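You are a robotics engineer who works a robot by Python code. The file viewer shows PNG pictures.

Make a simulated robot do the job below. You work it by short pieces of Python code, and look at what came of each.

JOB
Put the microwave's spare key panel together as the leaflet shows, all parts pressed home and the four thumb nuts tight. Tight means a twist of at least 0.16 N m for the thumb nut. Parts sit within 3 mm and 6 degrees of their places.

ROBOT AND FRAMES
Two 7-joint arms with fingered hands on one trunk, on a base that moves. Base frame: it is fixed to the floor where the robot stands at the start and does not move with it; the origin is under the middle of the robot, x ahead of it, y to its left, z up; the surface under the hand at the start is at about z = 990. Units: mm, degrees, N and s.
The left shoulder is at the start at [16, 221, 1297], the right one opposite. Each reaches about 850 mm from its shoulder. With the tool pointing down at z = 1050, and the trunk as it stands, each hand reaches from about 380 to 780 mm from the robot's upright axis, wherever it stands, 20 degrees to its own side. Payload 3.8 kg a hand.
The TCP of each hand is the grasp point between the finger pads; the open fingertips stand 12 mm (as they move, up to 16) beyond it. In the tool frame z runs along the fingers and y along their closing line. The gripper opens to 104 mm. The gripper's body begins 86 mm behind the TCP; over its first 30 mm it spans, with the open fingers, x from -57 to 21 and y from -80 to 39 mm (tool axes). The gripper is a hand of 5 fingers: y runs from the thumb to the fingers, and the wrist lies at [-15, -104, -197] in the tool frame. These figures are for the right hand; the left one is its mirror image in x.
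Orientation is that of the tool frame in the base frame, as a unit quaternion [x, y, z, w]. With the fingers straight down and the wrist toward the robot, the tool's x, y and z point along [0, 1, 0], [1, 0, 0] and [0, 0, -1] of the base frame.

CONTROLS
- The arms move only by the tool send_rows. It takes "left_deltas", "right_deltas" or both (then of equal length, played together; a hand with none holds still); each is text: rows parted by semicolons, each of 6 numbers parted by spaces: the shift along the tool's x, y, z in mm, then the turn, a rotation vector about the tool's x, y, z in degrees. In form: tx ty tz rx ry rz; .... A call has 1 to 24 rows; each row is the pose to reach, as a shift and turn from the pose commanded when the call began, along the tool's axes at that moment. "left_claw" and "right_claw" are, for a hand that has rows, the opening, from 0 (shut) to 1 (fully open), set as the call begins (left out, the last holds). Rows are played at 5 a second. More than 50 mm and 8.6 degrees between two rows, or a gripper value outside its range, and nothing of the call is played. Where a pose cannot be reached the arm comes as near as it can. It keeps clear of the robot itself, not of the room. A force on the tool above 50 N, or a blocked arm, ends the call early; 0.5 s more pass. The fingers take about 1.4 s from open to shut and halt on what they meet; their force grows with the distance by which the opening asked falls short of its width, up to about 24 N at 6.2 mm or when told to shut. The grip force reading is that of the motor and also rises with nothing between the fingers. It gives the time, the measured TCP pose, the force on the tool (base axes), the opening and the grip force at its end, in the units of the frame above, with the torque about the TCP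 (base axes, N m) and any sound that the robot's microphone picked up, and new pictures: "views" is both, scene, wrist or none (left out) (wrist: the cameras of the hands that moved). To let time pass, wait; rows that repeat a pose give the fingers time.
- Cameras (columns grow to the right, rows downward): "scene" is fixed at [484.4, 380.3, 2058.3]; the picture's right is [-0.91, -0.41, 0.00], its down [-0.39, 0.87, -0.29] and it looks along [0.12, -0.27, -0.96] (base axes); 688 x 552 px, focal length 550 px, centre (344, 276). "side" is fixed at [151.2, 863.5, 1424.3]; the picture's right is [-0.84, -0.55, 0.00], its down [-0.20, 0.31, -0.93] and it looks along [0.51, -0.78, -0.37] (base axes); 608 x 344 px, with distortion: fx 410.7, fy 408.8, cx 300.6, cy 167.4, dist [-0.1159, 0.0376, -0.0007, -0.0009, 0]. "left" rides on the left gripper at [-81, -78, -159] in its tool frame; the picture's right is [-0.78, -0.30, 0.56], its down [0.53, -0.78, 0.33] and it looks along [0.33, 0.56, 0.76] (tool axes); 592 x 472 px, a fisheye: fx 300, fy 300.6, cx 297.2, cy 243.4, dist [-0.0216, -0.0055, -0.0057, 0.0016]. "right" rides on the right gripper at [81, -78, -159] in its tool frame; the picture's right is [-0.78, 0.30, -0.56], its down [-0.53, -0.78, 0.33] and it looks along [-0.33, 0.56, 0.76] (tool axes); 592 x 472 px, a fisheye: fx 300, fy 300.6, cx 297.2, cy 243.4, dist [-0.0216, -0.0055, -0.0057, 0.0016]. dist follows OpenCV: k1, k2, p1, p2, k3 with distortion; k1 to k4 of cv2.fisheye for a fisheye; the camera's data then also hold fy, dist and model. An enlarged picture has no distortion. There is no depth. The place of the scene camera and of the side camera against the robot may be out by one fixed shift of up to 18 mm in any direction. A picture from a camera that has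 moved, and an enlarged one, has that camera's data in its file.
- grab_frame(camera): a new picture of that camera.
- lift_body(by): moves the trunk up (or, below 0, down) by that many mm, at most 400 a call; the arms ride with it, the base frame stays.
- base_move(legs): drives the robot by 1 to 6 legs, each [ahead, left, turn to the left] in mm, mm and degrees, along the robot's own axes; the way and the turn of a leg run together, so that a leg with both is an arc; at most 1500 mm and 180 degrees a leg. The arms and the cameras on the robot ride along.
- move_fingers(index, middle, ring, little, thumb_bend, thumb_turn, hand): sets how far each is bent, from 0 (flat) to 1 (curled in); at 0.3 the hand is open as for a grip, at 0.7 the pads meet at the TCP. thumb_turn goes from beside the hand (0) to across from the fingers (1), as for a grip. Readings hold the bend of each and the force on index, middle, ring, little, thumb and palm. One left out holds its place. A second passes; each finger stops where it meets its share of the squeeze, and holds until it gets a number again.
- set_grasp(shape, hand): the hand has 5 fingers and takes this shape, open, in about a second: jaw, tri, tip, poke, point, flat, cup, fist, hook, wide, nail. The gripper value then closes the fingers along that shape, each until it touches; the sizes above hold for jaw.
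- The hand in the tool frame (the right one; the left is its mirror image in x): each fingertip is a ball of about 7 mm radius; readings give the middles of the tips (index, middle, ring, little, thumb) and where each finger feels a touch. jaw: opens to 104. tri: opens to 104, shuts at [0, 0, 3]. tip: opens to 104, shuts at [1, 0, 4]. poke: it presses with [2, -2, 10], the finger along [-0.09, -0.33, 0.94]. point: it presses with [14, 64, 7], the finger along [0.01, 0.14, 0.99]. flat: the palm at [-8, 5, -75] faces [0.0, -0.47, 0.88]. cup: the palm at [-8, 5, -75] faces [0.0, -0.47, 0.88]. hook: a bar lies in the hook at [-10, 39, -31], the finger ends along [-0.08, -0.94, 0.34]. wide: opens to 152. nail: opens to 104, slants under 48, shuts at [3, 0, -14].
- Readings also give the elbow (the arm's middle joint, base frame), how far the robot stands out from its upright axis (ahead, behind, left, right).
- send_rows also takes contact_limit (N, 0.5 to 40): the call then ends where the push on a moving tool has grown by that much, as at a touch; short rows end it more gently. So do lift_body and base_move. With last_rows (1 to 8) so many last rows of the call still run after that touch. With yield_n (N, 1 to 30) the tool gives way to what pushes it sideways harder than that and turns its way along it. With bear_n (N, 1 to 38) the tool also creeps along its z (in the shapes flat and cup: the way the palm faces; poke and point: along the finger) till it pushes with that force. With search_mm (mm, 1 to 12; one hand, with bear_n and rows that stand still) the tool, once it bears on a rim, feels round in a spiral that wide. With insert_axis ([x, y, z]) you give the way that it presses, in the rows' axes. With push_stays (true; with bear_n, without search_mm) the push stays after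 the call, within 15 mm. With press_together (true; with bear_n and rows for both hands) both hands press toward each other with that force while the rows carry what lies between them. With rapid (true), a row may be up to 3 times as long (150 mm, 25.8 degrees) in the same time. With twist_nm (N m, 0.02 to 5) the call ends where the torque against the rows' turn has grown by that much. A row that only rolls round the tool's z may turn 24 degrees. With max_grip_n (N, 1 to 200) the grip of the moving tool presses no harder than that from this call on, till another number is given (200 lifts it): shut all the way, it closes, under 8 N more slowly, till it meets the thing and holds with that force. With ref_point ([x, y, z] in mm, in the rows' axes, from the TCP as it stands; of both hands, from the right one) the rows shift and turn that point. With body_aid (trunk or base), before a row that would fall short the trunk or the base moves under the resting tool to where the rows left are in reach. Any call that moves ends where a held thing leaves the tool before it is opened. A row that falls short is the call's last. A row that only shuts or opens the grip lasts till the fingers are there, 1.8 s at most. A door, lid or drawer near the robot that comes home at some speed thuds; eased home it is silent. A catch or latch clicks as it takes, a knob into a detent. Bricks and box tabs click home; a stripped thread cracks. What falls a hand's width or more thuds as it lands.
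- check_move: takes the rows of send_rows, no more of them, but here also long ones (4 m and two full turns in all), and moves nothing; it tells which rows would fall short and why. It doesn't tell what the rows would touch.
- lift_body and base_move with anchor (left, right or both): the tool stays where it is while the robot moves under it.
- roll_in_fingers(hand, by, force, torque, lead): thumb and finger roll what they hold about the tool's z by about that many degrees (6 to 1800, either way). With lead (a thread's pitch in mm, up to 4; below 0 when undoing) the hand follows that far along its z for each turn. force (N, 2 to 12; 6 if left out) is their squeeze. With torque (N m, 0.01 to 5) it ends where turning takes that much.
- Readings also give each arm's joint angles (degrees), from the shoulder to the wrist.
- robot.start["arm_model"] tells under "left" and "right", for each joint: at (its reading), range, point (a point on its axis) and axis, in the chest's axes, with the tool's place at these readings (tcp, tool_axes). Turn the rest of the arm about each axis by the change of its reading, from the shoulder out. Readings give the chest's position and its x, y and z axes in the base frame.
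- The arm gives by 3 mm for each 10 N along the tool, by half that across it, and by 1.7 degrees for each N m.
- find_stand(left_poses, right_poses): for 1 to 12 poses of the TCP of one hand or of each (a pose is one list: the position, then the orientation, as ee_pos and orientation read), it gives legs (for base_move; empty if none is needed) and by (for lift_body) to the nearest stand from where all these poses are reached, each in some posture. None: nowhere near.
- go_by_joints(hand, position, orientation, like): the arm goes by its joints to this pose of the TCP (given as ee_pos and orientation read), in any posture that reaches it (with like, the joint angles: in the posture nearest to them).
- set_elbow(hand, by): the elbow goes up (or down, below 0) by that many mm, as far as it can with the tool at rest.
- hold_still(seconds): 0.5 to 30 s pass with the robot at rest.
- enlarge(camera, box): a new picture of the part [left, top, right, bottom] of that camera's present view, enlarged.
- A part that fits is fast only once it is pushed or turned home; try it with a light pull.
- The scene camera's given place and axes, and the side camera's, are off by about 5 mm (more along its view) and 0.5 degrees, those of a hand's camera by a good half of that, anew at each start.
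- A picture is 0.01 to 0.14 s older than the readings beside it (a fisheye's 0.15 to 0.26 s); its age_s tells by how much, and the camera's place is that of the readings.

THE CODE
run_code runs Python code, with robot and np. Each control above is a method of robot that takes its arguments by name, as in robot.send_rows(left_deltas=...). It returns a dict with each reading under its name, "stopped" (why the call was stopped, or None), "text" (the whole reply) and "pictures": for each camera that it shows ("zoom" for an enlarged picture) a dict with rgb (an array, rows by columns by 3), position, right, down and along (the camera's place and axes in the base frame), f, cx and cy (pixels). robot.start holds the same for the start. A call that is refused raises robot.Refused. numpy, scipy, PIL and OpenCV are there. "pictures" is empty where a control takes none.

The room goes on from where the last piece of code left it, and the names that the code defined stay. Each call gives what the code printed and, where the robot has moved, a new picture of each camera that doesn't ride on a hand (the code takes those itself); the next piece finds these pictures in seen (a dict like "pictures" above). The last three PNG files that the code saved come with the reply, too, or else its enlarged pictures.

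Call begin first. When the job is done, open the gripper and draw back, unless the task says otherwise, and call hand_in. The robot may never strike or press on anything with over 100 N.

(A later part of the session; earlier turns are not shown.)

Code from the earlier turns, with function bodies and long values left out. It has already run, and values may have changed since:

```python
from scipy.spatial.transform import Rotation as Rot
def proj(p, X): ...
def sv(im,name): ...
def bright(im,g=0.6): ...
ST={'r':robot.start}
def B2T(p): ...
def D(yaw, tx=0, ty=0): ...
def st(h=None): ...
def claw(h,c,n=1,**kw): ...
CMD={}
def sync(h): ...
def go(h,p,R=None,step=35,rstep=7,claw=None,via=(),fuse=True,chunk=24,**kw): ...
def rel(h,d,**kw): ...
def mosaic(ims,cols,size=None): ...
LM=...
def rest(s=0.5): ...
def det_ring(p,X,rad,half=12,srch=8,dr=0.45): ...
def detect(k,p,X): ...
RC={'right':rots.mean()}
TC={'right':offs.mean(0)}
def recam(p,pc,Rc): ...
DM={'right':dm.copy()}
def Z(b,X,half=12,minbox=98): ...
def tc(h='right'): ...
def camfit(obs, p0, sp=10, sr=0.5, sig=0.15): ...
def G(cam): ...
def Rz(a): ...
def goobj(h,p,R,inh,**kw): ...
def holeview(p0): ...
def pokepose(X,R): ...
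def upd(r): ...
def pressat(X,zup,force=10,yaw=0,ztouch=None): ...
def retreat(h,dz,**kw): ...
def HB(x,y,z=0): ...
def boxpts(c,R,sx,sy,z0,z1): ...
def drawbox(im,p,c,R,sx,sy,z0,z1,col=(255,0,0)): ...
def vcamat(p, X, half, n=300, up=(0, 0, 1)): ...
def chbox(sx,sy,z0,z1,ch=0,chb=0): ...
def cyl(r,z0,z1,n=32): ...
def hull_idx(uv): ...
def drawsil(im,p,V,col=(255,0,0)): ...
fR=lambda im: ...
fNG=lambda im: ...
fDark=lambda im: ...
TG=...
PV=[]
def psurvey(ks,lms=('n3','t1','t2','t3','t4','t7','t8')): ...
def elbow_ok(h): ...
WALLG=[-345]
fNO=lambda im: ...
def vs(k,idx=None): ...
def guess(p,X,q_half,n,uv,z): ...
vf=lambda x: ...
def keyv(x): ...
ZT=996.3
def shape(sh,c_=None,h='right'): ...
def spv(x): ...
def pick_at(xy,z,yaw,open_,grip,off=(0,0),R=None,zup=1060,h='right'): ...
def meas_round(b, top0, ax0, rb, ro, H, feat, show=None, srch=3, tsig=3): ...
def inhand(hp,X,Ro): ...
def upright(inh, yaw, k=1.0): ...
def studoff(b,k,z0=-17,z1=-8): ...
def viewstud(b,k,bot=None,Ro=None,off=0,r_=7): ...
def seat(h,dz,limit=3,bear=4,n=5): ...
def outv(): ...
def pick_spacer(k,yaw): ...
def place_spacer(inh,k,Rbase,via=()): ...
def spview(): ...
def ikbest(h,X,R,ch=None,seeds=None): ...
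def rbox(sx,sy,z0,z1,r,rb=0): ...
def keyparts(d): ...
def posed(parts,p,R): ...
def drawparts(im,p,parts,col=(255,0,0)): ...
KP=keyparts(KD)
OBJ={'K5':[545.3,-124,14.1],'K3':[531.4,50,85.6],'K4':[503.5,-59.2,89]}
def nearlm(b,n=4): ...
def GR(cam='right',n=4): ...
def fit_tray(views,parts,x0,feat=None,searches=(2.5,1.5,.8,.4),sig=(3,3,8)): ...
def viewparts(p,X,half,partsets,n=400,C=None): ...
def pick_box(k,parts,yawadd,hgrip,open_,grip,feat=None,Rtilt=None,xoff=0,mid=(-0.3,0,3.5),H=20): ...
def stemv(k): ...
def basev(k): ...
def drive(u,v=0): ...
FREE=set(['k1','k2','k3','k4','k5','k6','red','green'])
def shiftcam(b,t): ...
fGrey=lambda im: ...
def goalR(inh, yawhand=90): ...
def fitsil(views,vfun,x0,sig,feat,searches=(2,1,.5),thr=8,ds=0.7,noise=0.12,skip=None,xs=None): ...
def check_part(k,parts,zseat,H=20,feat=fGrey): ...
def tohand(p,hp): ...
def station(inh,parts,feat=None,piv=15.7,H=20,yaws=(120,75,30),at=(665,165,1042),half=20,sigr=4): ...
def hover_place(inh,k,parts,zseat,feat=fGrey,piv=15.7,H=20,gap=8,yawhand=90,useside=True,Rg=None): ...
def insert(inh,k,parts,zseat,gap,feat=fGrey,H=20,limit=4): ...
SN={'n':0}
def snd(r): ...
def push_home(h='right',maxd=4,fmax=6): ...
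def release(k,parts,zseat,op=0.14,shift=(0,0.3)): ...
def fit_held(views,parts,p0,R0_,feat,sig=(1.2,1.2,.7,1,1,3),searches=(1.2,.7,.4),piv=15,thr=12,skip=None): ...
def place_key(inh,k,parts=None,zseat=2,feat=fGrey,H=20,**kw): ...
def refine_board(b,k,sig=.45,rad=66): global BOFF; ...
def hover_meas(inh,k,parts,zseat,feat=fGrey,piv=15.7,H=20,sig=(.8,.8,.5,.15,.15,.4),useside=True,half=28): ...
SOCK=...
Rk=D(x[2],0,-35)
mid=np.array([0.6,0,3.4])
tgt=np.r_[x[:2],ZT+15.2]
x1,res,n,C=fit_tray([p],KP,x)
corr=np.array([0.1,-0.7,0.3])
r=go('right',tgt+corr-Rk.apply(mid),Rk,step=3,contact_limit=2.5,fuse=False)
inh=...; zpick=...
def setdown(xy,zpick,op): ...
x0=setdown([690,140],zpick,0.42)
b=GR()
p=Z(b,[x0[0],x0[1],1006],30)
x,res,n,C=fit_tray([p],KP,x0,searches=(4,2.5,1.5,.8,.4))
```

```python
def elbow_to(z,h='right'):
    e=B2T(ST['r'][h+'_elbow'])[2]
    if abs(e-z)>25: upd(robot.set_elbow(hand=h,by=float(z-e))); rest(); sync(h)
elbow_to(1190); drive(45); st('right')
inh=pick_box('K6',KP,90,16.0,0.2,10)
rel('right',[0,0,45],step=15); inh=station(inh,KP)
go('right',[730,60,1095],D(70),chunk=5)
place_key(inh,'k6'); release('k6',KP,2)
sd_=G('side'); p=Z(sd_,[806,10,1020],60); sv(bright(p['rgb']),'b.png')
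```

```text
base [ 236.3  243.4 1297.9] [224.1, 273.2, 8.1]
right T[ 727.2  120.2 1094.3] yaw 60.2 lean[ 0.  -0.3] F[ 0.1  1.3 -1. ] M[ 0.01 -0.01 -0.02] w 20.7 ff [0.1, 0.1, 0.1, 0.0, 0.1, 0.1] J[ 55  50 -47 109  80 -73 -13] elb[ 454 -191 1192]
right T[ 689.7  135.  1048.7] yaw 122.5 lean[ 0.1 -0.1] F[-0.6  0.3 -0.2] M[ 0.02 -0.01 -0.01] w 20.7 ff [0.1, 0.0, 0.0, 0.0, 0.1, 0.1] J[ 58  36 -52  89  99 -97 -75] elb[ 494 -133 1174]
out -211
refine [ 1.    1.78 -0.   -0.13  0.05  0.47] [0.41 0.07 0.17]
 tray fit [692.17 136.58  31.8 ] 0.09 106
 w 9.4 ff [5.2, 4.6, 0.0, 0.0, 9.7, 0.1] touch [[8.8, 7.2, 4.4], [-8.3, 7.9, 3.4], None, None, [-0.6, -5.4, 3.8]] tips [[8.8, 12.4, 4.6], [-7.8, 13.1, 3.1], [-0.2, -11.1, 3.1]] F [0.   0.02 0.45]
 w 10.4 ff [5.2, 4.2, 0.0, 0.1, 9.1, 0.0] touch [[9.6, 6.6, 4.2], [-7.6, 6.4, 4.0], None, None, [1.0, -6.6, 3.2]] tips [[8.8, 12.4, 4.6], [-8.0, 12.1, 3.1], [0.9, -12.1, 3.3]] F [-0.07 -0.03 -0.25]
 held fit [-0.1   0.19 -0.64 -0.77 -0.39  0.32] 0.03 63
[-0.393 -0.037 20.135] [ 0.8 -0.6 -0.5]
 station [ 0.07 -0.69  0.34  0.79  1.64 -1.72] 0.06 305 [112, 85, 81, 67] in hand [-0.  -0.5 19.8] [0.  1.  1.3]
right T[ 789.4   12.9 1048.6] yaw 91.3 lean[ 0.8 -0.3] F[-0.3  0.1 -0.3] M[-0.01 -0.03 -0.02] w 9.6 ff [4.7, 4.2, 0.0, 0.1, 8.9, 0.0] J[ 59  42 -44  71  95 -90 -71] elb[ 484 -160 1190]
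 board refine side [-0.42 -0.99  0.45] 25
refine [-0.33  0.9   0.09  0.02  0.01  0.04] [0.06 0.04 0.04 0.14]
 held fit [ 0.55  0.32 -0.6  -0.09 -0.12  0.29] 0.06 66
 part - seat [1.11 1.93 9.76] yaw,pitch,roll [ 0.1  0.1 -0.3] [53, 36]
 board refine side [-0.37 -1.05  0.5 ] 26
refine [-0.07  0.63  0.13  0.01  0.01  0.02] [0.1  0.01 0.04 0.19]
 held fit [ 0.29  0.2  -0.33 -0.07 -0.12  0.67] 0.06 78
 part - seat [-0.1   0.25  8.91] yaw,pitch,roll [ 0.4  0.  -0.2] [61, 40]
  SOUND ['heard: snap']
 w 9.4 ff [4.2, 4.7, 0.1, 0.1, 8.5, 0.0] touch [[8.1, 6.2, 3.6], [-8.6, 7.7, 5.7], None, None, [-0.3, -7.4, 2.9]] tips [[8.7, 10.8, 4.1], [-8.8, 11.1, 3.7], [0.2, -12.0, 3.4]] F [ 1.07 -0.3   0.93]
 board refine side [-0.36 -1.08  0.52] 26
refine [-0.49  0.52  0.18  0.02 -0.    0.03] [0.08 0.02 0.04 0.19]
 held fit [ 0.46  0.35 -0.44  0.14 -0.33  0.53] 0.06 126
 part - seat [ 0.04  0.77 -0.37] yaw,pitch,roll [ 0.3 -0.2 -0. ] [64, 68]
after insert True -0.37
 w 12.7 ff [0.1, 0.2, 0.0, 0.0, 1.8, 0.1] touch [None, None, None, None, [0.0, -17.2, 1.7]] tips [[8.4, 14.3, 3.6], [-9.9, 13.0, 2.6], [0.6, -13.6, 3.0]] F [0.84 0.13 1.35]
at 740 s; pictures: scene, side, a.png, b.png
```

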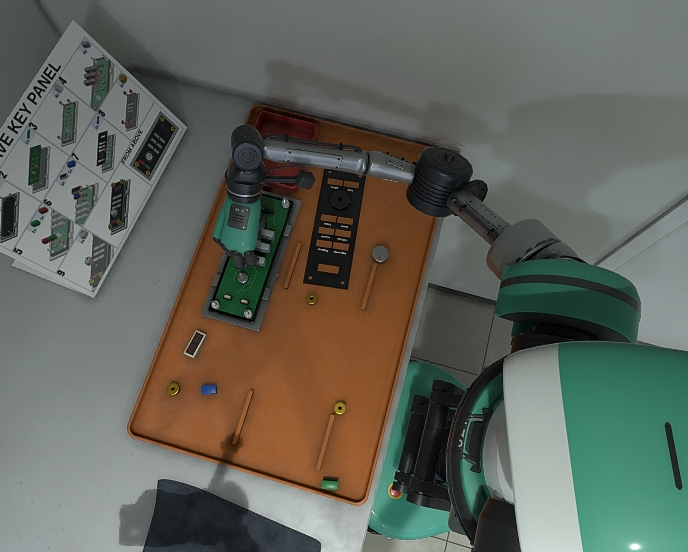

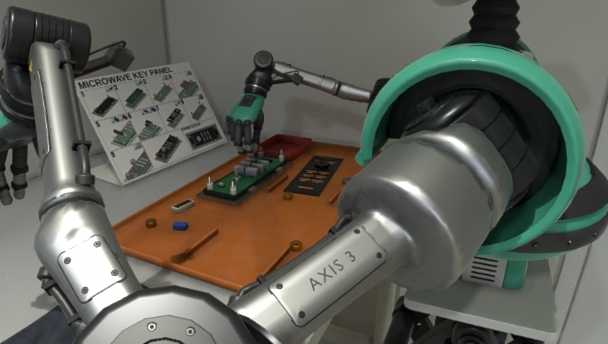

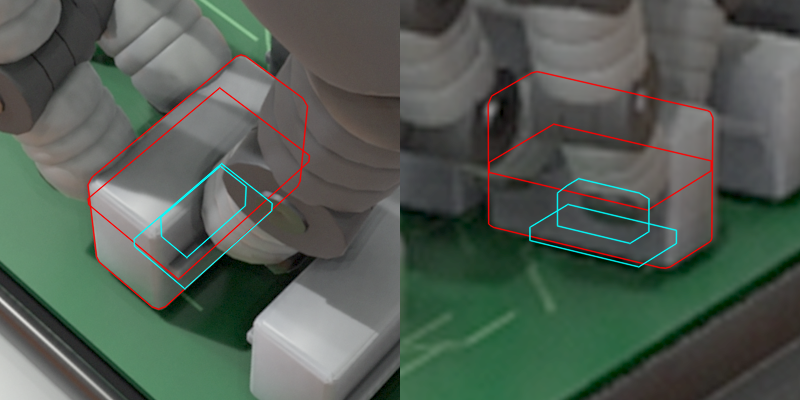

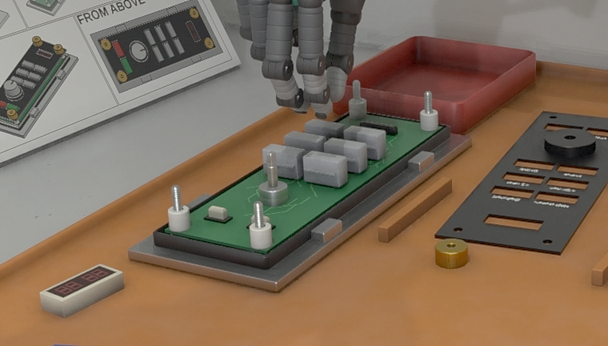

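```python
go('right',[780,100,1100],D(45),chunk=5); rest()
b=GR(); p=Z(b,HB(0,99.5,4),32)
x,res,n,C=fitsil([p],lambda x:[stemv(j)+x for j in ['red','green']],[-.3,-.5,0],[.6,.6,.2],fR,searches=(.9,.5),noise=.2,thr=12); print('board offset',x,n); BOFF0=x*[1,1,0]
go('right',[720,280,1100],D(20),chunk=5); drive(-110); st()
go('right',[545,340,1075],D(15),chunk=4); st('right')
LM['n2']=np.array([553,241,1007.3]); rest(); b=G('right'); sv(bright(b['rgb']),'a.png')
fGreen=lambda im: 200*(im[...,1]+4)/(im[...,0]+im[...,1]+8)
p=Z(b,[533,378,1006],32); x,res,n,C=fit_tray([p],KP,[533,376,10],fGreen,searches=(4,2.5,1.5,.8,.4)); print(x,res,n); OBJ['green']=x
sv(viewparts(p,[x[0],x[1],1008],32,[(posed(KP,[x[0],x[1],ZT],Rz(x[2])),(255,0,0))],400),'c.png')
```

```text
refine [-0.01 -0.    0.15 -0.01  0.02  0.05] [0.05 0.06]
board offset [-0.355 -1.014  0.002] 94
base [  82.6  243.  1297.1] [71.3, 257.3, 8.2]
left T[ 589.4  572.2 1200.3] yaw 0.0 lean[ 0.1 -0.1] F[-0.2 -0.4 -0.2] M[-0.02  0.01 -0.01] w 103.7 ff [0.0, 0.0, 0.1, 0.0, 0.1, 0.0] J[ 50  66 -24 112  64 -90  30] elb[ 242  728 1232]
right T[ 562.8  279.8 1099.4] yaw 20.4 lean[0.1 0.1] F[-0.4  0.5 -0.8] M[-0.01  0.    0.04] w 15.7 ff [0.0, 0.0, 0.0, 0.0, 0.1, 0.0] J[ 62  22 -61 110  38 -91  50] elb[ 373  -61 1175]
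right T[ 545.2  339.6 1074.4] yaw 15.2 lean[-0.2  0.2] F[-0.4 -0.1  0.1] M[0.   0.01 0.  ] w 15.7 ff [0.0, 0.0, 0.0, 0.0, 0.1, 0.1] J[ 62  11 -67 104  30 -95  59] elb[ 382   -6 1163]
[533.889 374.848  10.594] 0.055133974162159045 101
at 750 s; pictures: scene, side, a.png, c.png
```

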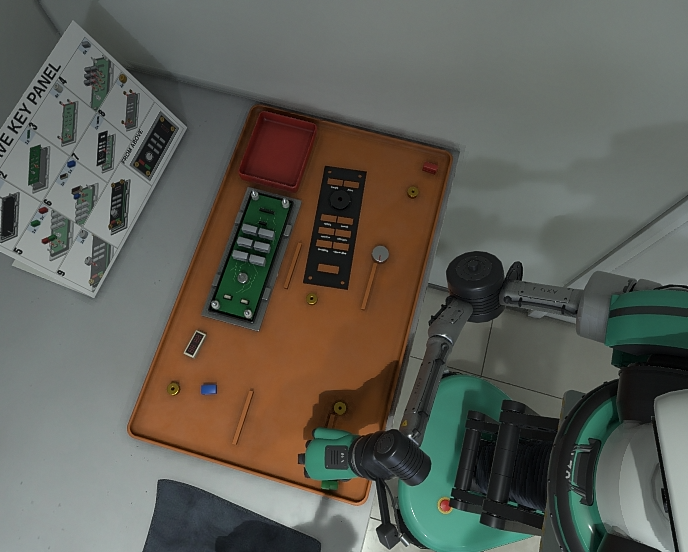

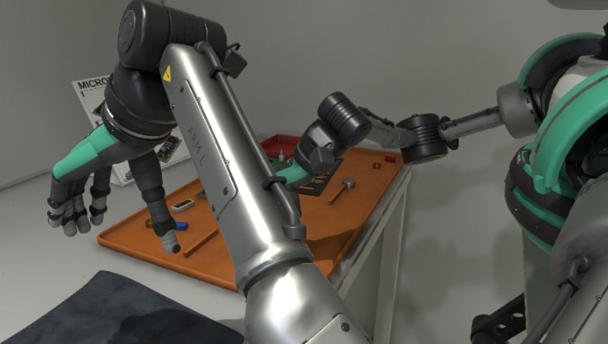

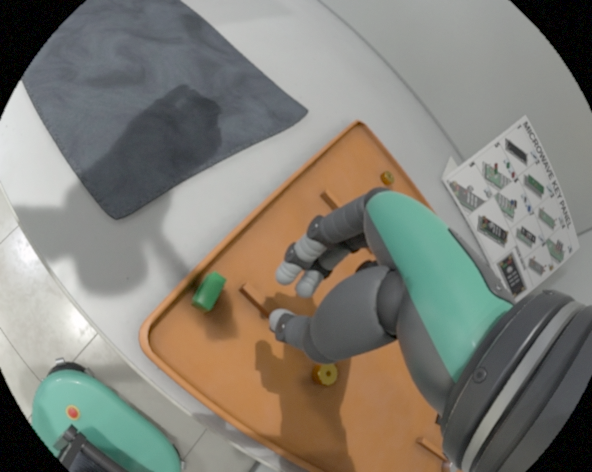

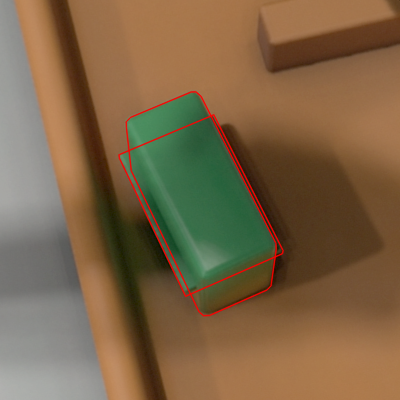

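```python
def pick_ends(k,parts,feat,ty=0,hg=15.2,op=0.365,grip=5,yawadd=0,off=(0,0,30)):
    x=np.array(OBJ[k]); Rk=D(x[2]+yawadd,0,ty); mid=np.array([0.4,0,3.4]); tgt=np.r_[x[:2],ZT+hg]
    go('right',tgt+[off[0],off[1],65]-Rk.apply(mid),Rk,step=20,chunk=3,claw=op); go('right',tgt+off-Rk.apply(mid),Rk,step=10,chunk=2,contact_limit=3); rest(); st('right'); print(outv())
    b=GR(); p=Z(b,[x[0],x[1],1008],30); x1,res,n,C=fit_tray([p],parts,x,feat); print(x1,res,n); corr=np.r_[(x1-x)[:2],0]+(CMD['right'][0]-b['hp'][0])*[1,1,.5]; print(corr)
    im0=viewparts(p,[x[0],x[1],1012],32,[(posed(parts,[x1[0],x1[1],ZT],Rz(x1[2])),(255,0,0))],300); sv(im0,'a.png')
    if np.linalg.norm(corr)>3.5 or n<40: raise RuntimeError('check')
    go('right',tgt+corr+[0,0,18]-Rk.apply(mid),Rk,step=6,contact_limit=3,fuse=False)
    r=go('right',tgt+corr-Rk.apply(mid),Rk,step=3,contact_limit=2.5,fuse=False); rest(); tc(); print(outv())
    if r['stopped']: raise RuntimeError('touch')
    claw('right',0,3,max_grip_n=grip); rest(); tc(); zpick=CMD['right'][0][2]
    inh=inhand((CMD['right'][0]-corr+np.r_[(x1-x)[:2],0],CMD['right'][1]),np.r_[x1[:2],ZT],Rz(x1[2]))
    rel('right',[0,0,15],step=5); rel('right',[off[0],off[1]*2,45],step=12,chunk=3); rest(); tc()
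    b=G('right'); hp=b['hp']; p0,R0_=hp[0]+hp[1].apply(inh[0]),hp[1]*inh[1]; p=Z(b,p0+[0,0,10],30)
    sv(mosaic([im0,viewparts(p,p0+[0,0,10],28,[(posed(parts,p0,R0_),(255,0,0))],300)],2),'a.png'); return inh,zpick
shape('tip',0.365)
inh,zpick=pick_ends('green',KP,fGreen)
go('right',[560,200,1080],D(5),step=25,chunk=4); go('right',[570,140,1080],D(0),step=25,chunk=4); drive(0)
x0=setdown([690,140],zpick,0.42); print(x0); OBJ['green']=x0
```

```text
right T[ 534.8  374.6 1045.1] yaw 10.6 lean[ 0.2 -0.2] F[-0.   0.5  0.1] M[-0.03  0.    0.02] w 39.1 ff [0.0, 0.0, 0.1, 0.0, 0.0, 0.0] J[ 61   4 -72  99  25 -95  67] elb[ 380   31 1156]
-97
refine [-1.58  0.22  0.43  0.01  0.02  0.12] [0.16 0.15]
[532.999 374.049  11.22 ] 0.09588694928501497 73
[ 0.63  -0.964 -0.364]
 w 39.1 ff [0.0, 0.1, 0.0, 0.0, 0.1, 0.0] touch None tips [[0.9, 26.0, 3.9], [-8.6, -3.8, -47.2], [0.5, -27.9, 3.0]] F [ 0.07  0.2  -0.15]
-97
 w 27.0 ff [4.4, 0.1, 0.0, 0.1, 4.3, 0.1] touch [[0.7, 17.3, 4.1], None, None, None, [-0.4, -12.9, 2.6]] tips [[1.1, 21.2, 4.2], [-9.5, -2.8, -55.9], [-0.3, -19.2, 3.1]] F [-0.11  0.02 -0.13]
 w 26.3 ff [4.4, 0.0, 0.0, 0.0, 4.4, 0.1] touch [[1.2, 17.1, 3.6], None, None, None, [-0.2, -12.5, 2.7]] tips [[1.1, 21.2, 4.2], [-9.1, -2.8, -56.7], [-0.3, -19.2, 3.1]] F [-0.22 -0.07  0.18]
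base [ 190.4  243.  1296.7] [180.2, 270.9, 8.0]
STOPPED: stopped in row 12 (right hand): the force on the tool changed by as much as was asked; the commanded pose now lies on the row's line, as far along as the tool got
 w 26.2 ff [4.3, 0.1, 0.0, 0.1, 4.6, 0.0] touch [[0.6, 17.6, 3.4], None, None, None, [-0.1, -12.0, 2.7]] tips [[1.1, 21.2, 4.2], [-9.1, -2.8, -56.7], [-0.3, -19.2, 3.1]] F [ 0.05 -0.14  1.12]
[689.455 139.747   0.492]
at 781 s; pictures: scene, side, a.png
```

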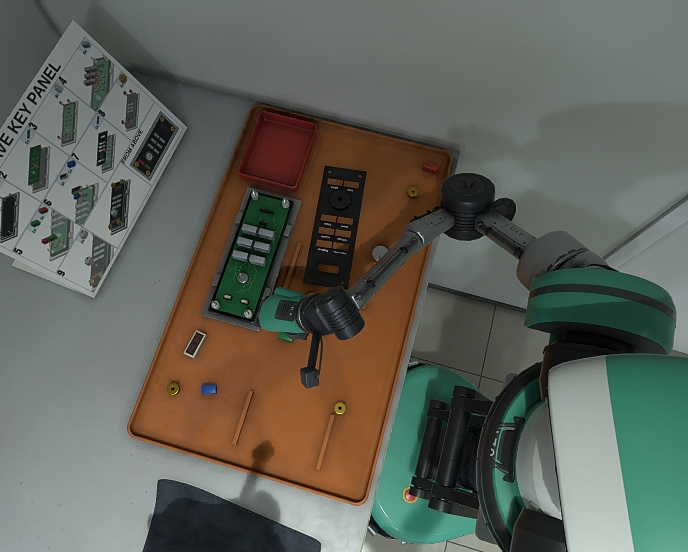

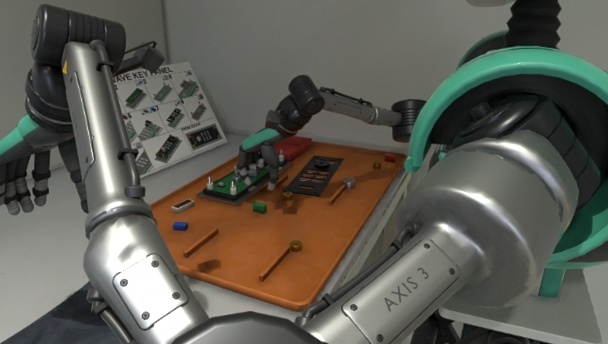

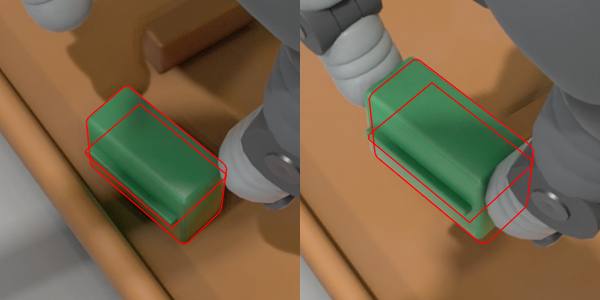

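```python
def refine(b,ks,verbose=True,sp=0.45,sr=0.05):
    obs=[]; used=[]
    for k in ks:
        p=Z(b,LM[k],16 if k[0]=='t' else 10)
        if p is None: continue
        if k[0]=='n':
            d=det_ring(p,LM[k],3.2,half=9,srch=2)
            if d[1]<24: d=None
        else:
            d=detect(k,p,LM[k])
            if d is not None and abs(d[1]/TAREA[k]-1)>.2: d=None
        if d is not None and np.linalg.norm(d[0]-LM[k])<2.5: obs.append((p,proj(p,d[0])[0],LM[k])); used.append(k)
    if not obs: return b
    dist=np.mean([np.linalg.norm(o[2]-b['position']) for o in obs])
    pc,Rc,x,res=camfit(obs,b,sp=sp,sr=sr,sig=max(.15,(dist/300)**2*.15))
    if verbose: print('refine',np.round(x[:3],2),used,res)
    q=recam(b,pc,Rc); h=b['cam']
    Rh=Rc*(RC[h]*Rot.from_rotvec(np.radians(DM[h][3:]))).inv(); q['hp']=(pc-Rh.apply(TC[h]+DM[h][:3]),Rh)
    return q
TAREA={'t1':47,'t2':55,'t3':30.5,'t4':37,'t5':32,'t6':29,'t7':36,'t8':26.5}
go('right',[690,130,1095],D(60),chunk=5); shape('tri',0.2); drive(45)
OBJ['green']=np.array([691.3,139.7,0.5])
inh=pick_box('green',KP,90,16.0,0.2,10,feat=fGreen,xoff=3.5)
rel('right',[0,0,45],step=15); inh=station(inh,KP,feat=fGreen)
go('right',[730,110,1095],D(70),chunk=5)
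Rg=goalR(inh); goobj('right',HB(*TG['green'],55),Rg,inh,step=25,chunk=4); goobj('right',HB(*TG['green'],20),Rg,inh,step=6,contact_limit=2); rest(); tc()
BOFF=BOFF0+[0,0,.2]
b=refine_board(GR(),'green'); hp=b['hp']; p0,R0_=hp[0]+hp[1].apply(inh[0]),hp[1]*inh[1]; bs=shiftcam(G('side'),BOFF); print(p0-HB(*TG['green'],2))
sets=[(posed(KP,p0,R0_),(255,0,0)),([stemv('green'),basev('green')],(0,255,255))]
sv(mosaic([viewparts(Z(b,p0,32),p0,32,sets,450),viewparts(Z(bs,p0,20),p0,32,sets,450)],2),'a.png')
```

```text
base [ 234.7  242.9 1296.1] [225.5, 276.6, 8.0]
right T[ 694.3  140.  1047.3] yaw 90.4 lean[-0.1 -0.1] F[-0.1 -0.2  0.3] M[ 0.    0.   -0.01] w 21.3 ff [0.0, 0.1, 0.0, 0.0, 0.1, 0.1] J[ 52  44 -49 102  91 -79 -45] elb[ 459 -166 1171]
out -247
refine [-0.56  0.04 -0.09] ['n3'] [0.04]
 tray fit [691.01 139.09  -2.65] 0.12 86
 w 7.0 ff [5.4, 5.2, 0.1, 0.0, 10.3, 0.0] touch [[7.9, 4.9, 3.4], [-8.6, 5.2, 3.4], None, None, [0.0, -8.7, 2.8]] tips [[8.4, 9.0, 4.7], [-9.3, 10.7, 3.8], [-0.3, -12.5, 3.7]] F [-0.05  0.19 -0.25]
 w 6.9 ff [5.1, 4.5, 0.0, 0.0, 9.4, 0.0] touch [[8.2, 3.8, 5.6], [-9.0, 6.3, 3.6], None, None, [1.6, -7.8, 2.8]] tips [[8.4, 9.0, 4.7], [-9.3, 10.7, 3.8], [-0.3, -12.5, 3.7]] F [ 0.11 -0.03 -0.42]
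 held fit [-0.35 -0.01 -0.07 -0.69  0.28  3.68] 0.03 24
[ 3.56  -0.181 19.578] [ 0.7  0.1 -3.4]
 station [-0.18 -0.27  0.2  -1.25 -0.36  1.14] 0.06 265 [77, 98, 109, 24] in hand [ 3.6 -0.8 19.4] [ 1.9 -0.3 -4.6]
 w 6.2 ff [5.3, 4.2, 0.1, 0.1, 9.3, 0.1] touch [[7.9, 4.0, 3.8], [-9.2, 4.2, 4.5], None, None, [1.7, -7.9, 3.1]] tips [[8.3, 9.2, 4.0], [-8.5, 10.2, 4.3], [-0.3, -12.5, 3.7]] F [-0.15 -0.02  0.01]
refine [-0.27 -0.57 -0.33] ['t1', 'n1'] [0.04 0.06]
 board refine right [-0.35 -1.01  0.  ] 0
[-0.518  0.235 17.266]
at 815 s; pictures: scene, side, b.png, a.png
```

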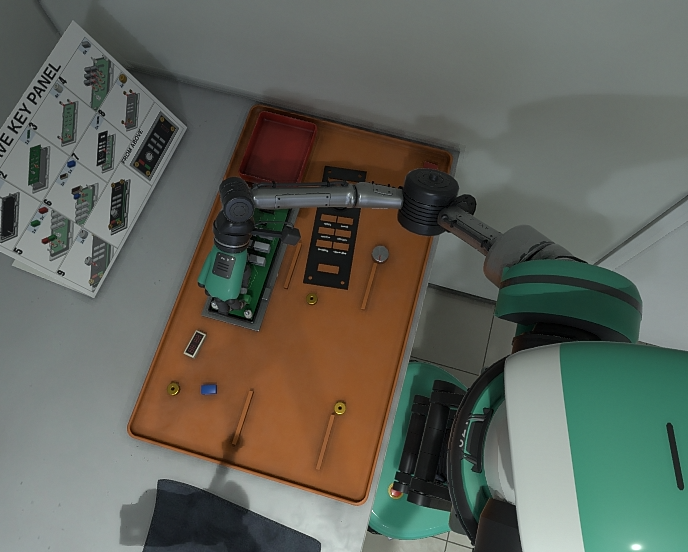

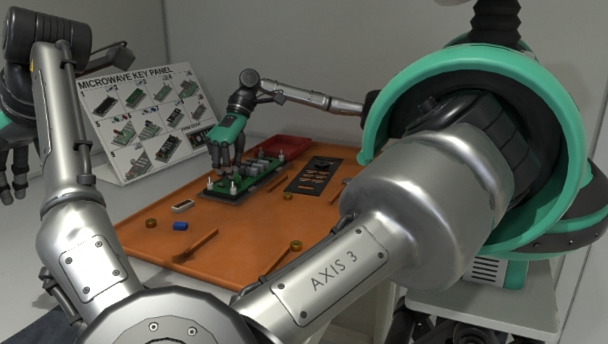

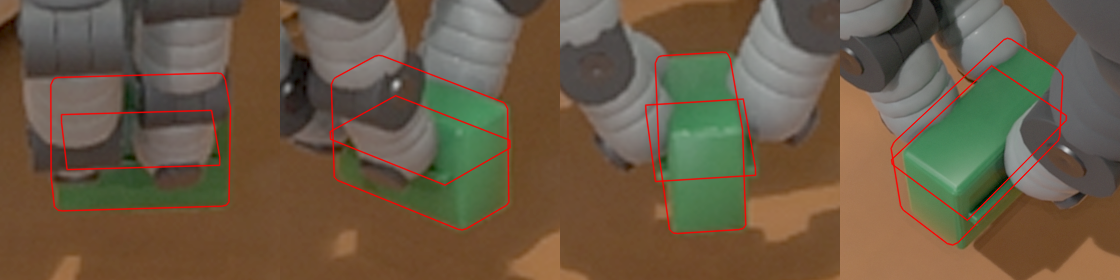

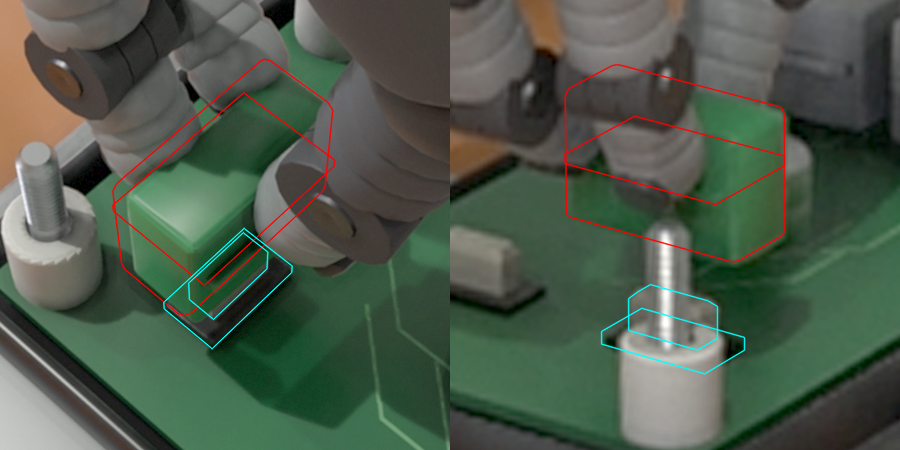

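```python
rel('right',[0,0,45],step=10)
inh=(inh[0]+np.array([0,-1.6,0.2]),inh[1])
fGreen2=lambda im: 300*(im[...,1]-im[...,0])/(im[...,0]+im[...,1]+8)
inh=station(inh,KP,feat=fGreen2)
go('right',[730,110,1095],D(70),chunk=5)
Rg=goalR(inh); goobj('right',HB(*TG['green'],55),Rg,inh,step=25,chunk=4); goobj('right',HB(*TG['green'],13),Rg,inh,step=4,contact_limit=2); rest(); tc()
def hover_view(inh,k,parts=KP,zseat=2):
    b=shiftcam(GR(),BOFF*[1,1,0]); hp=b['hp']; p0,R0_=hp[0]+hp[1].apply(inh[0]),hp[1]*inh[1]; bs=shiftcam(G('side'),BOFF); print('part-seat',p0-HB(*TG[k],zseat))
    sets=[(posed(parts,p0,R0_),(255,0,0)),([stemv(k),basev(k)] if k in FREE else [SOCK[k]],(0,255,255))]
    sv(mosaic([viewparts(Z(b,p0,32),p0+[0,0,4],28,sets,500),viewparts(Z(bs,p0,20),p0+[0,0,4],28,sets,500)],2),'a.png'); return p0
p0=hover_view(inh,'green')
```

```text
station [ 1.17 -0.51 -0.93  1.33 -0.05 -2.1 ] 0.07 344 [94, 100, 122, 97] in hand [ 2.4 -2.5 20.5] [ 0.6 -0.3 -2.5]
 w 5.3 ff [5.6, 3.6, 0.1, 0.0, 9.2, 0.1] touch [[9.9, 3.8, 3.8], [-10.3, 4.7, 3.2], None, None, [1.0, -8.8, 4.0]] tips [[8.5, 9.2, 3.5], [-9.3, 9.4, 3.4], [0.5, -14.4, 3.7]] F [-0.37 -0.36  0.28]
refine [-0.52  0.05 -0.42] ['t1', 'n1'] [0.08 0.06]
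part-seat [-0.888  0.395 10.355]
at 832 s; pictures: scene, side, b.png, a.png
```

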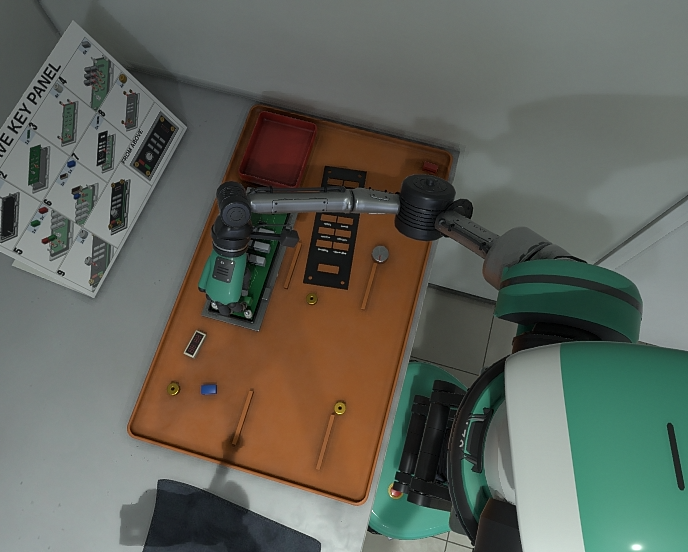

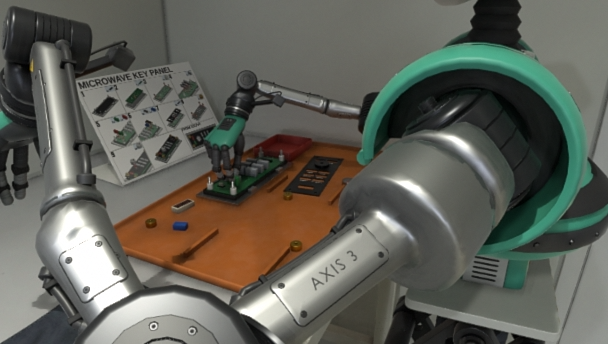

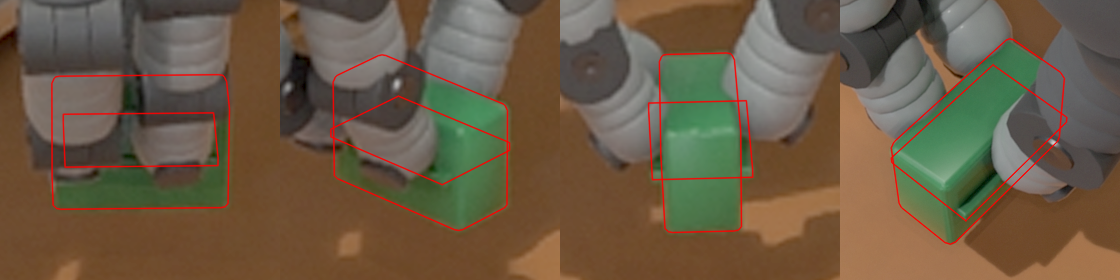

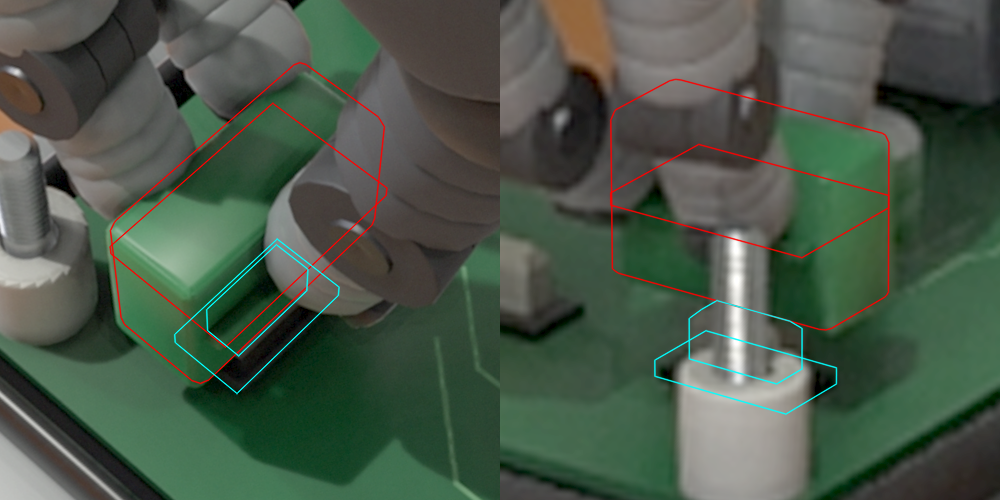

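```python
rel('right',[0.85,-0.3,-1],fuse=False); rest(); p0=hover_view(inh,'green'); d=HB(*TG['green'],2)-p0
if np.abs(d[:2]).max()>.45: rel('right',[d[0]*.7,d[1]*.7,0],fuse=False)
n0=SN['n']; r=rel('right',[0,0,d[2]-.3],step=1,contact_limit=4,fuse=False); rest(); tc(); p0=hover_view(inh,'green')
if SN['n']==n0 and p0[2]<HB(0,0,3.5)[2]: print(push_home())
```

```text
refine [-0.56 -0.06 -0.22] ['t1', 'n1'] [0.08 0.05]
part-seat [0.2   0.197 9.403]
 w 5.2 ff [7.2, 3.8, 0.0, 0.0, 9.3, 0.1] touch [[8.8, 3.8, 3.5], [-8.5, 5.2, 3.8], None, None, [0.8, -9.1, 4.0]] tips [[8.5, 9.2, 3.5], [-9.3, 9.4, 3.4], [0.0, -14.4, 3.3]] F [ 1.34 -0.35  1.14]
refine [-0.53 -0.04  0.02] ['t1', 'n1'] [0.09 0.05]
part-seat [0.782 0.055 0.624]
  push 0.7 [ 2.5 -0.   2.6]
  SOUND ['heard: snap']
  push 1.4 [ 0.9 -0.8  4.2]
True
at 838 s; pictures: scene, side, a.png
```

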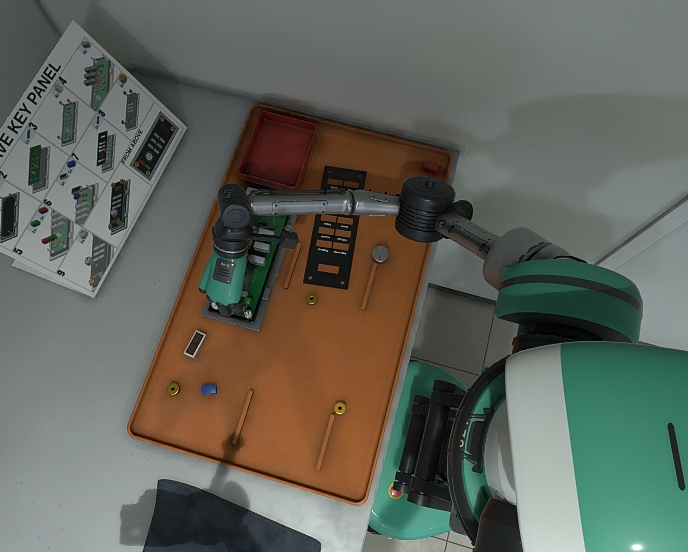

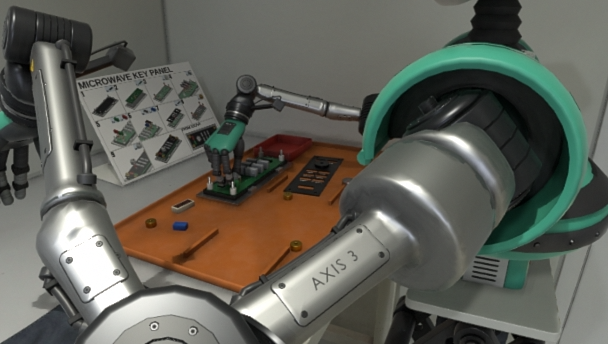

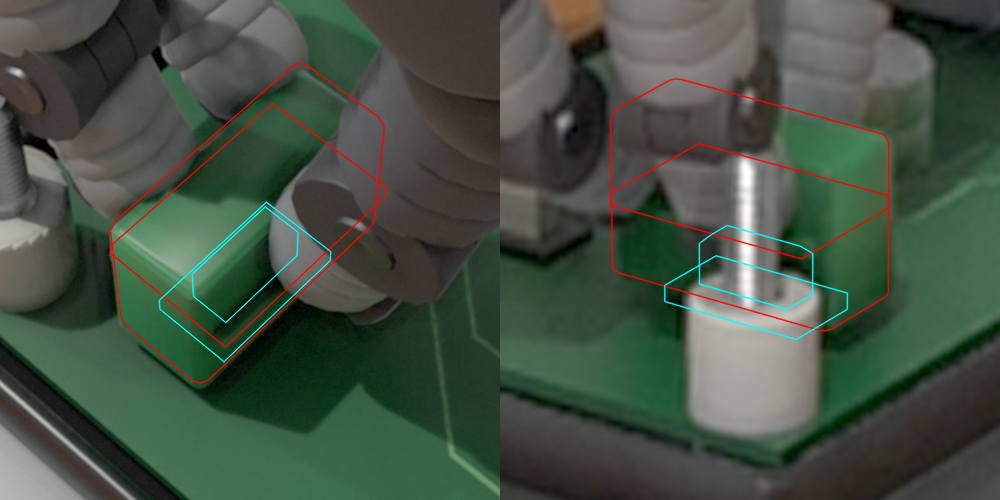

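```python
release('green',KP,2,shift=(0.5,0))
fRed=lambda im: 300*(im[...,0]-im[...,1])/(im[...,0]+im[...,1]+8)+60*(im[...,2]+3)/(im[...,1]+3)
views=[d_['red'] for d_ in PV if d_.get('red') is not None]; print(len(views))
x,res,n,C=fit_tray(views,KP,[503,-297,0],fRed,searches=(4,2.5,1.5,.8,.4)); print(x,res,n); OBJ['red']=x
sv(mosaic([viewparts(p,[x[0],x[1],1008],30,[(posed(KP,[x[0],x[1],ZT],Rz(x[2])),(255,255,0))],280) for p in views],4),'c.png')
go('right',[780,20,1100],D(45),chunk=5); go('right',[760,-80,1100],D(0),chunk=5); shape('tip',0.365); drive(-190); st('right')
go('right',[510,-220,1095],D(0,0,-28),chunk=3); st('right'); print(outv())
```

```text
w 13.2 ff [1.3, 0.0, 0.0, 0.0, 0.0, 0.0] touch [[13.9, 18.0, 9.2], None, None, None, None] tips [[8.3, 13.9, 4.2], [-8.8, 14.3, 3.5], [-0.1, -18.0, 4.2]] F [ 0.42 -0.3   1.39]
2
[ 505.551 -293.767   -4.595] 0.159471164345157 282
base [   0.6  242.5 1297.9] [-4.7, 242.6, 8.2]
right T[ 528.   -80.7 1100.1] yaw 0.4 lean[ 0.2 -0.2] F[ 0.2 -0.   0.5] M[-0.   -0.01  0.  ] w 38.3 ff [0.1, 0.1, 0.0, 0.0, 0.0, 0.0] J[ 41  69 -32 112  58 -73  33] elb[ 140 -247 1220]
right T[ 509.7 -219.6 1095.8] yaw -0.1 lean[ -0.  -26.9] F[ 0.   0.  -0.1] M[ 0.01 -0.    0.01] w 38.3 ff [0.0, 0.1, 0.0, 0.0, 0.0, 0.0] J[ 37  81 -35 112  43 -72  23] elb[ 102 -264 1257]
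-333
at 855 s; pictures: scene, side, c.png
```

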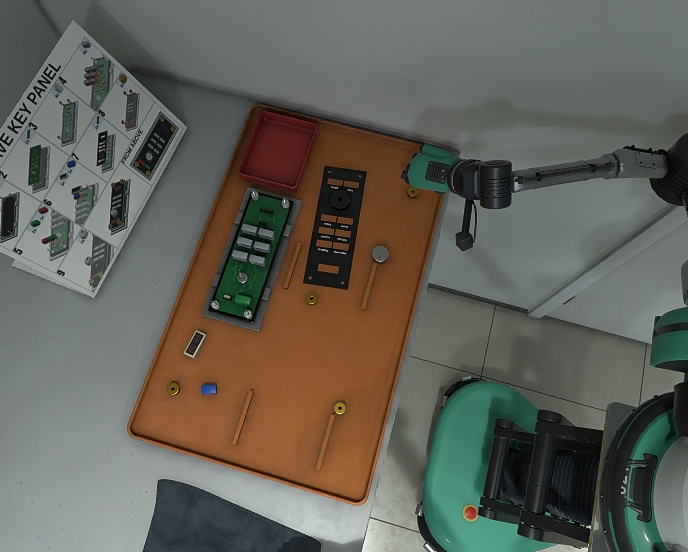

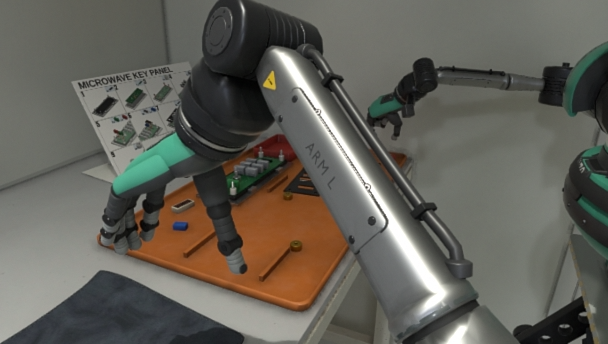

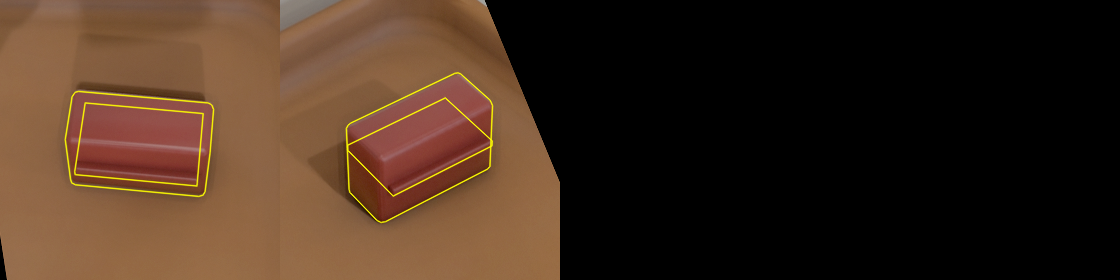

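```python
inh,zpick=pick_ends('red',KP,fRed,ty=-28,off=(0,8,30))
Rk=CMD['right'][1]
go('right',[530,-150,1090],step=25,chunk=3); st('right'); go('right',[520,140,1085],Rz(10)*Rk,step=25,chunk=3); st('right')
drive(-20)
x0=setdown([690,140],zpick,0.42); print(x0); OBJ['red']=x0; st('right')
```

```text
right T[ 505.5 -285.1 1043.3] yaw -4.7 lean[ -2.3 -26.9] F[0.3 0.3 0.1] M[-0.03 -0.02  0.02] w 38.3 ff [0.0, 0.0, 0.1, 0.0, 0.1, 0.0] J[ 31  84 -38 103  42 -61  26] elb[  89 -267 1263]
-330
refine [-0.06  0.33  0.06] ['t8', 't7'] [0.36 0.5 ]
[ 504.734 -293.813   -5.122] 0.0995687201131365 96
[-1.069 -0.379  0.312]
 w 38.3 ff [0.0, 0.1, 0.0, 0.0, 0.0, 0.0] touch None tips [[0.4, 26.0, 4.0], [-9.1, -3.7, -47.2], [0.3, -27.7, 2.9]] F [ 0.27  0.04 -0.1 ]
-329
 w 25.5 ff [4.6, 0.0, 0.0, 0.1, 4.5, 0.0] touch [[0.2, 15.3, 4.3], None, None, None, [-0.8, -15.1, 3.1]] tips [[0.0, 20.3, 3.5], [-8.4, -2.7, -56.8], [0.4, -21.2, 1.7]] F [ 0.08 -0.13  0.37]
 w 25.5 ff [4.4, 0.1, 0.0, 0.0, 4.4, 0.1] touch [[0.1, 14.2, 4.2], None, None, None, [0.6, -15.5, 3.1]] tips [[0.0, 20.3, 3.5], [-8.4, -2.7, -56.8], [0.4, -21.2, 1.7]] F [-0.06  0.1  -0.04]
right T[ 529.9 -149.9 1090.9] yaw -4.6 lean[ -2.2 -26.9] F[ 0.2  0.8 -0.3] M[-0.02 -0.01 -0.01] w 25.5 ff [4.4, 0.0, 0.0, 0.1, 4.4, 0.1] J[ 45  65 -40 112  32 -88  28] elb[ 157 -234 1208]
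right T[ 520.3  139.6 1084.9] yaw 5.2 lean[  2.6 -26.9] F[-0.6  0.1 -0.6] M[-0.01 -0.03 -0.01] w 26.1 ff [5.0, 0.1, 0.0, 0.0, 5.0, 0.0] J[  57   24  -59  108   14 -111   37] elb[ 281  -70 1155]
base [ 170.7  243.8 1296.2] [154.7, 268.1, 8.3]
 w 26.7 ff [4.9, 0.0, 0.1, 0.0, 5.0, 0.0] touch [[-0.4, 15.1, 3.9], None, None, None, [0.2, -15.5, 4.1]] tips [[0.3, 19.2, 4.1], [-8.4, -2.7, -56.8], [-0.2, -20.9, 4.2]] F [0.14 0.11 1.09]
[690.108 138.766   4.612]
right T[ 691.   140.1 1064.3] yaw 5.1 lean[  2.4 -26.7] F[-0.2 -0.3 -0.5] M[-0.01  0.    0.01] w 44.0 ff [0.0, 0.1, 0.0, 0.0, 0.0, 0.0] J[  56   24  -60  107   13 -108   38] elb[ 445  -75 1145]
at 885 s; pictures: scene, side, a.png
```

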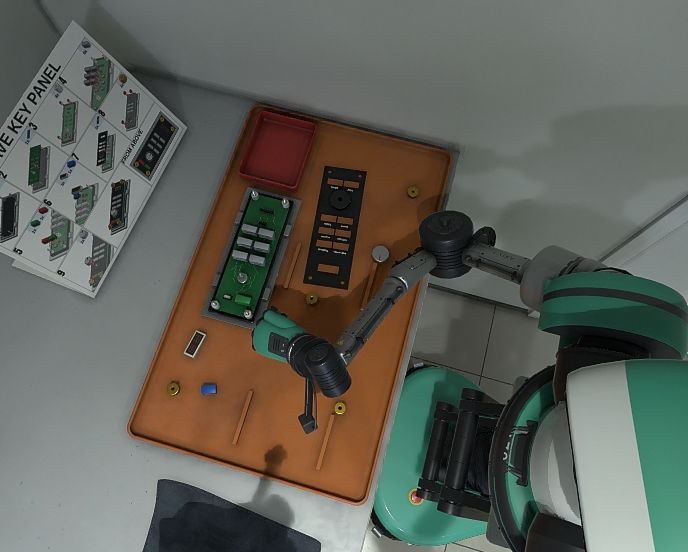

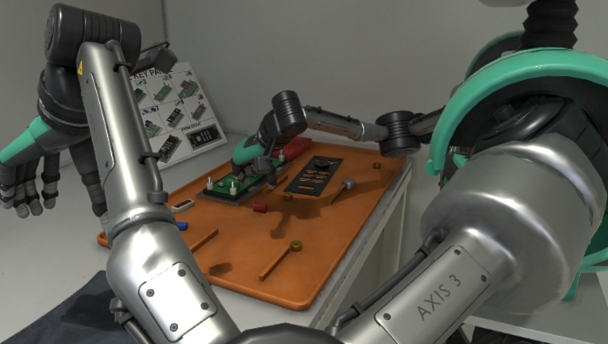

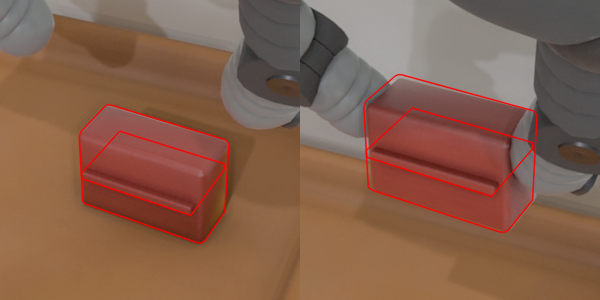

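```python
go('right',[700,130,1100],D(30),chunk=4); shape('tri',0.2); drive(45)
go('right',[810,60,1100],D(20),chunk=4); rest()
b=GR(); p=Z(b,HB(17.5,99.5,4),20)
x,res,n,C=fitsil([p,Z(G('side'),HB(17.5,99.5,4),15)],lambda x:[stemv('red')+x],BOFF0,[.8,.8,.2],fR,searches=(1.2,.9,.5),noise=.2,thr=12); print('board offset',x,n); BOFF0=x*[1,1,0]; BOFF=BOFF0+[0,0,.2]
go('right',[720,130,1100],D(70),chunk=4)
inh=pick_box('red',KP,90,16.0,0.2,10,feat=fRed,xoff=-3.5)
rel('right',[0,0,45],step=15); inh=station(inh,KP,feat=fRed)
```

```text
base [ 239.5  242.4 1295.7] [223.2, 276.9, 7.8]
refine [ 0.14  0.28 -0.15] ['n3', 'n1'] [0.05 0.03]
board offset [-0.244 -1.184  0.08 ] 79
right T[ 685.6  137.5 1048.6] yaw 94.4 lean[-0.1  0. ] F[-0.5  0.5  0. ] M[-0.04  0.02 -0.02] w 20.6 ff [0.0, 0.1, 0.1, 0.0, 0.1, 0.0] J[ 43  37 -35 102  85 -90 -49] elb[ 458 -142 1129]
out -220
refine [-0.24  0.15 -0.06] ['n3'] [0.03]
 tray fit [690.57 137.03   5.42] 0.06 90
 w 9.5 ff [4.3, 4.4, 0.0, 0.0, 8.7, 0.1] touch [[9.5, 6.7, 3.8], [-7.9, 6.0, 4.3], None, None, [-0.8, -7.4, 2.8]] tips [[8.1, 12.2, 3.9], [-7.3, 11.1, 3.5], [0.2, -12.7, 2.6]] F [-0.06  0.4   0.14]
 w 9.5 ff [4.2, 4.4, 0.0, 0.1, 8.8, 0.0] touch [[8.8, 7.5, 4.5], [-7.9, 5.5, 3.8], None, None, [-0.4, -7.6, 2.9]] tips [[8.1, 12.2, 3.9], [-7.3, 11.1, 3.5], [0.2, -12.7, 2.6]] F [ 0.07 -0.05 -0.07]
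 held fit [ 0.52  0.43 -3.23  1.09 -0.26 -0.62] 0.03 73
[-4.43   0.707 22.719] [-1.  -0.4  0.6]
 station [-0.66 -0.81  1.84 -0.01  0.18 -0.12] 0.06 319 [86, 93, 113, 86] in hand [-3.7 -0.1 20.9] [-1.  -0.2  0.7]
at 917 s; pictures: scene, side, a.png, b.png
```

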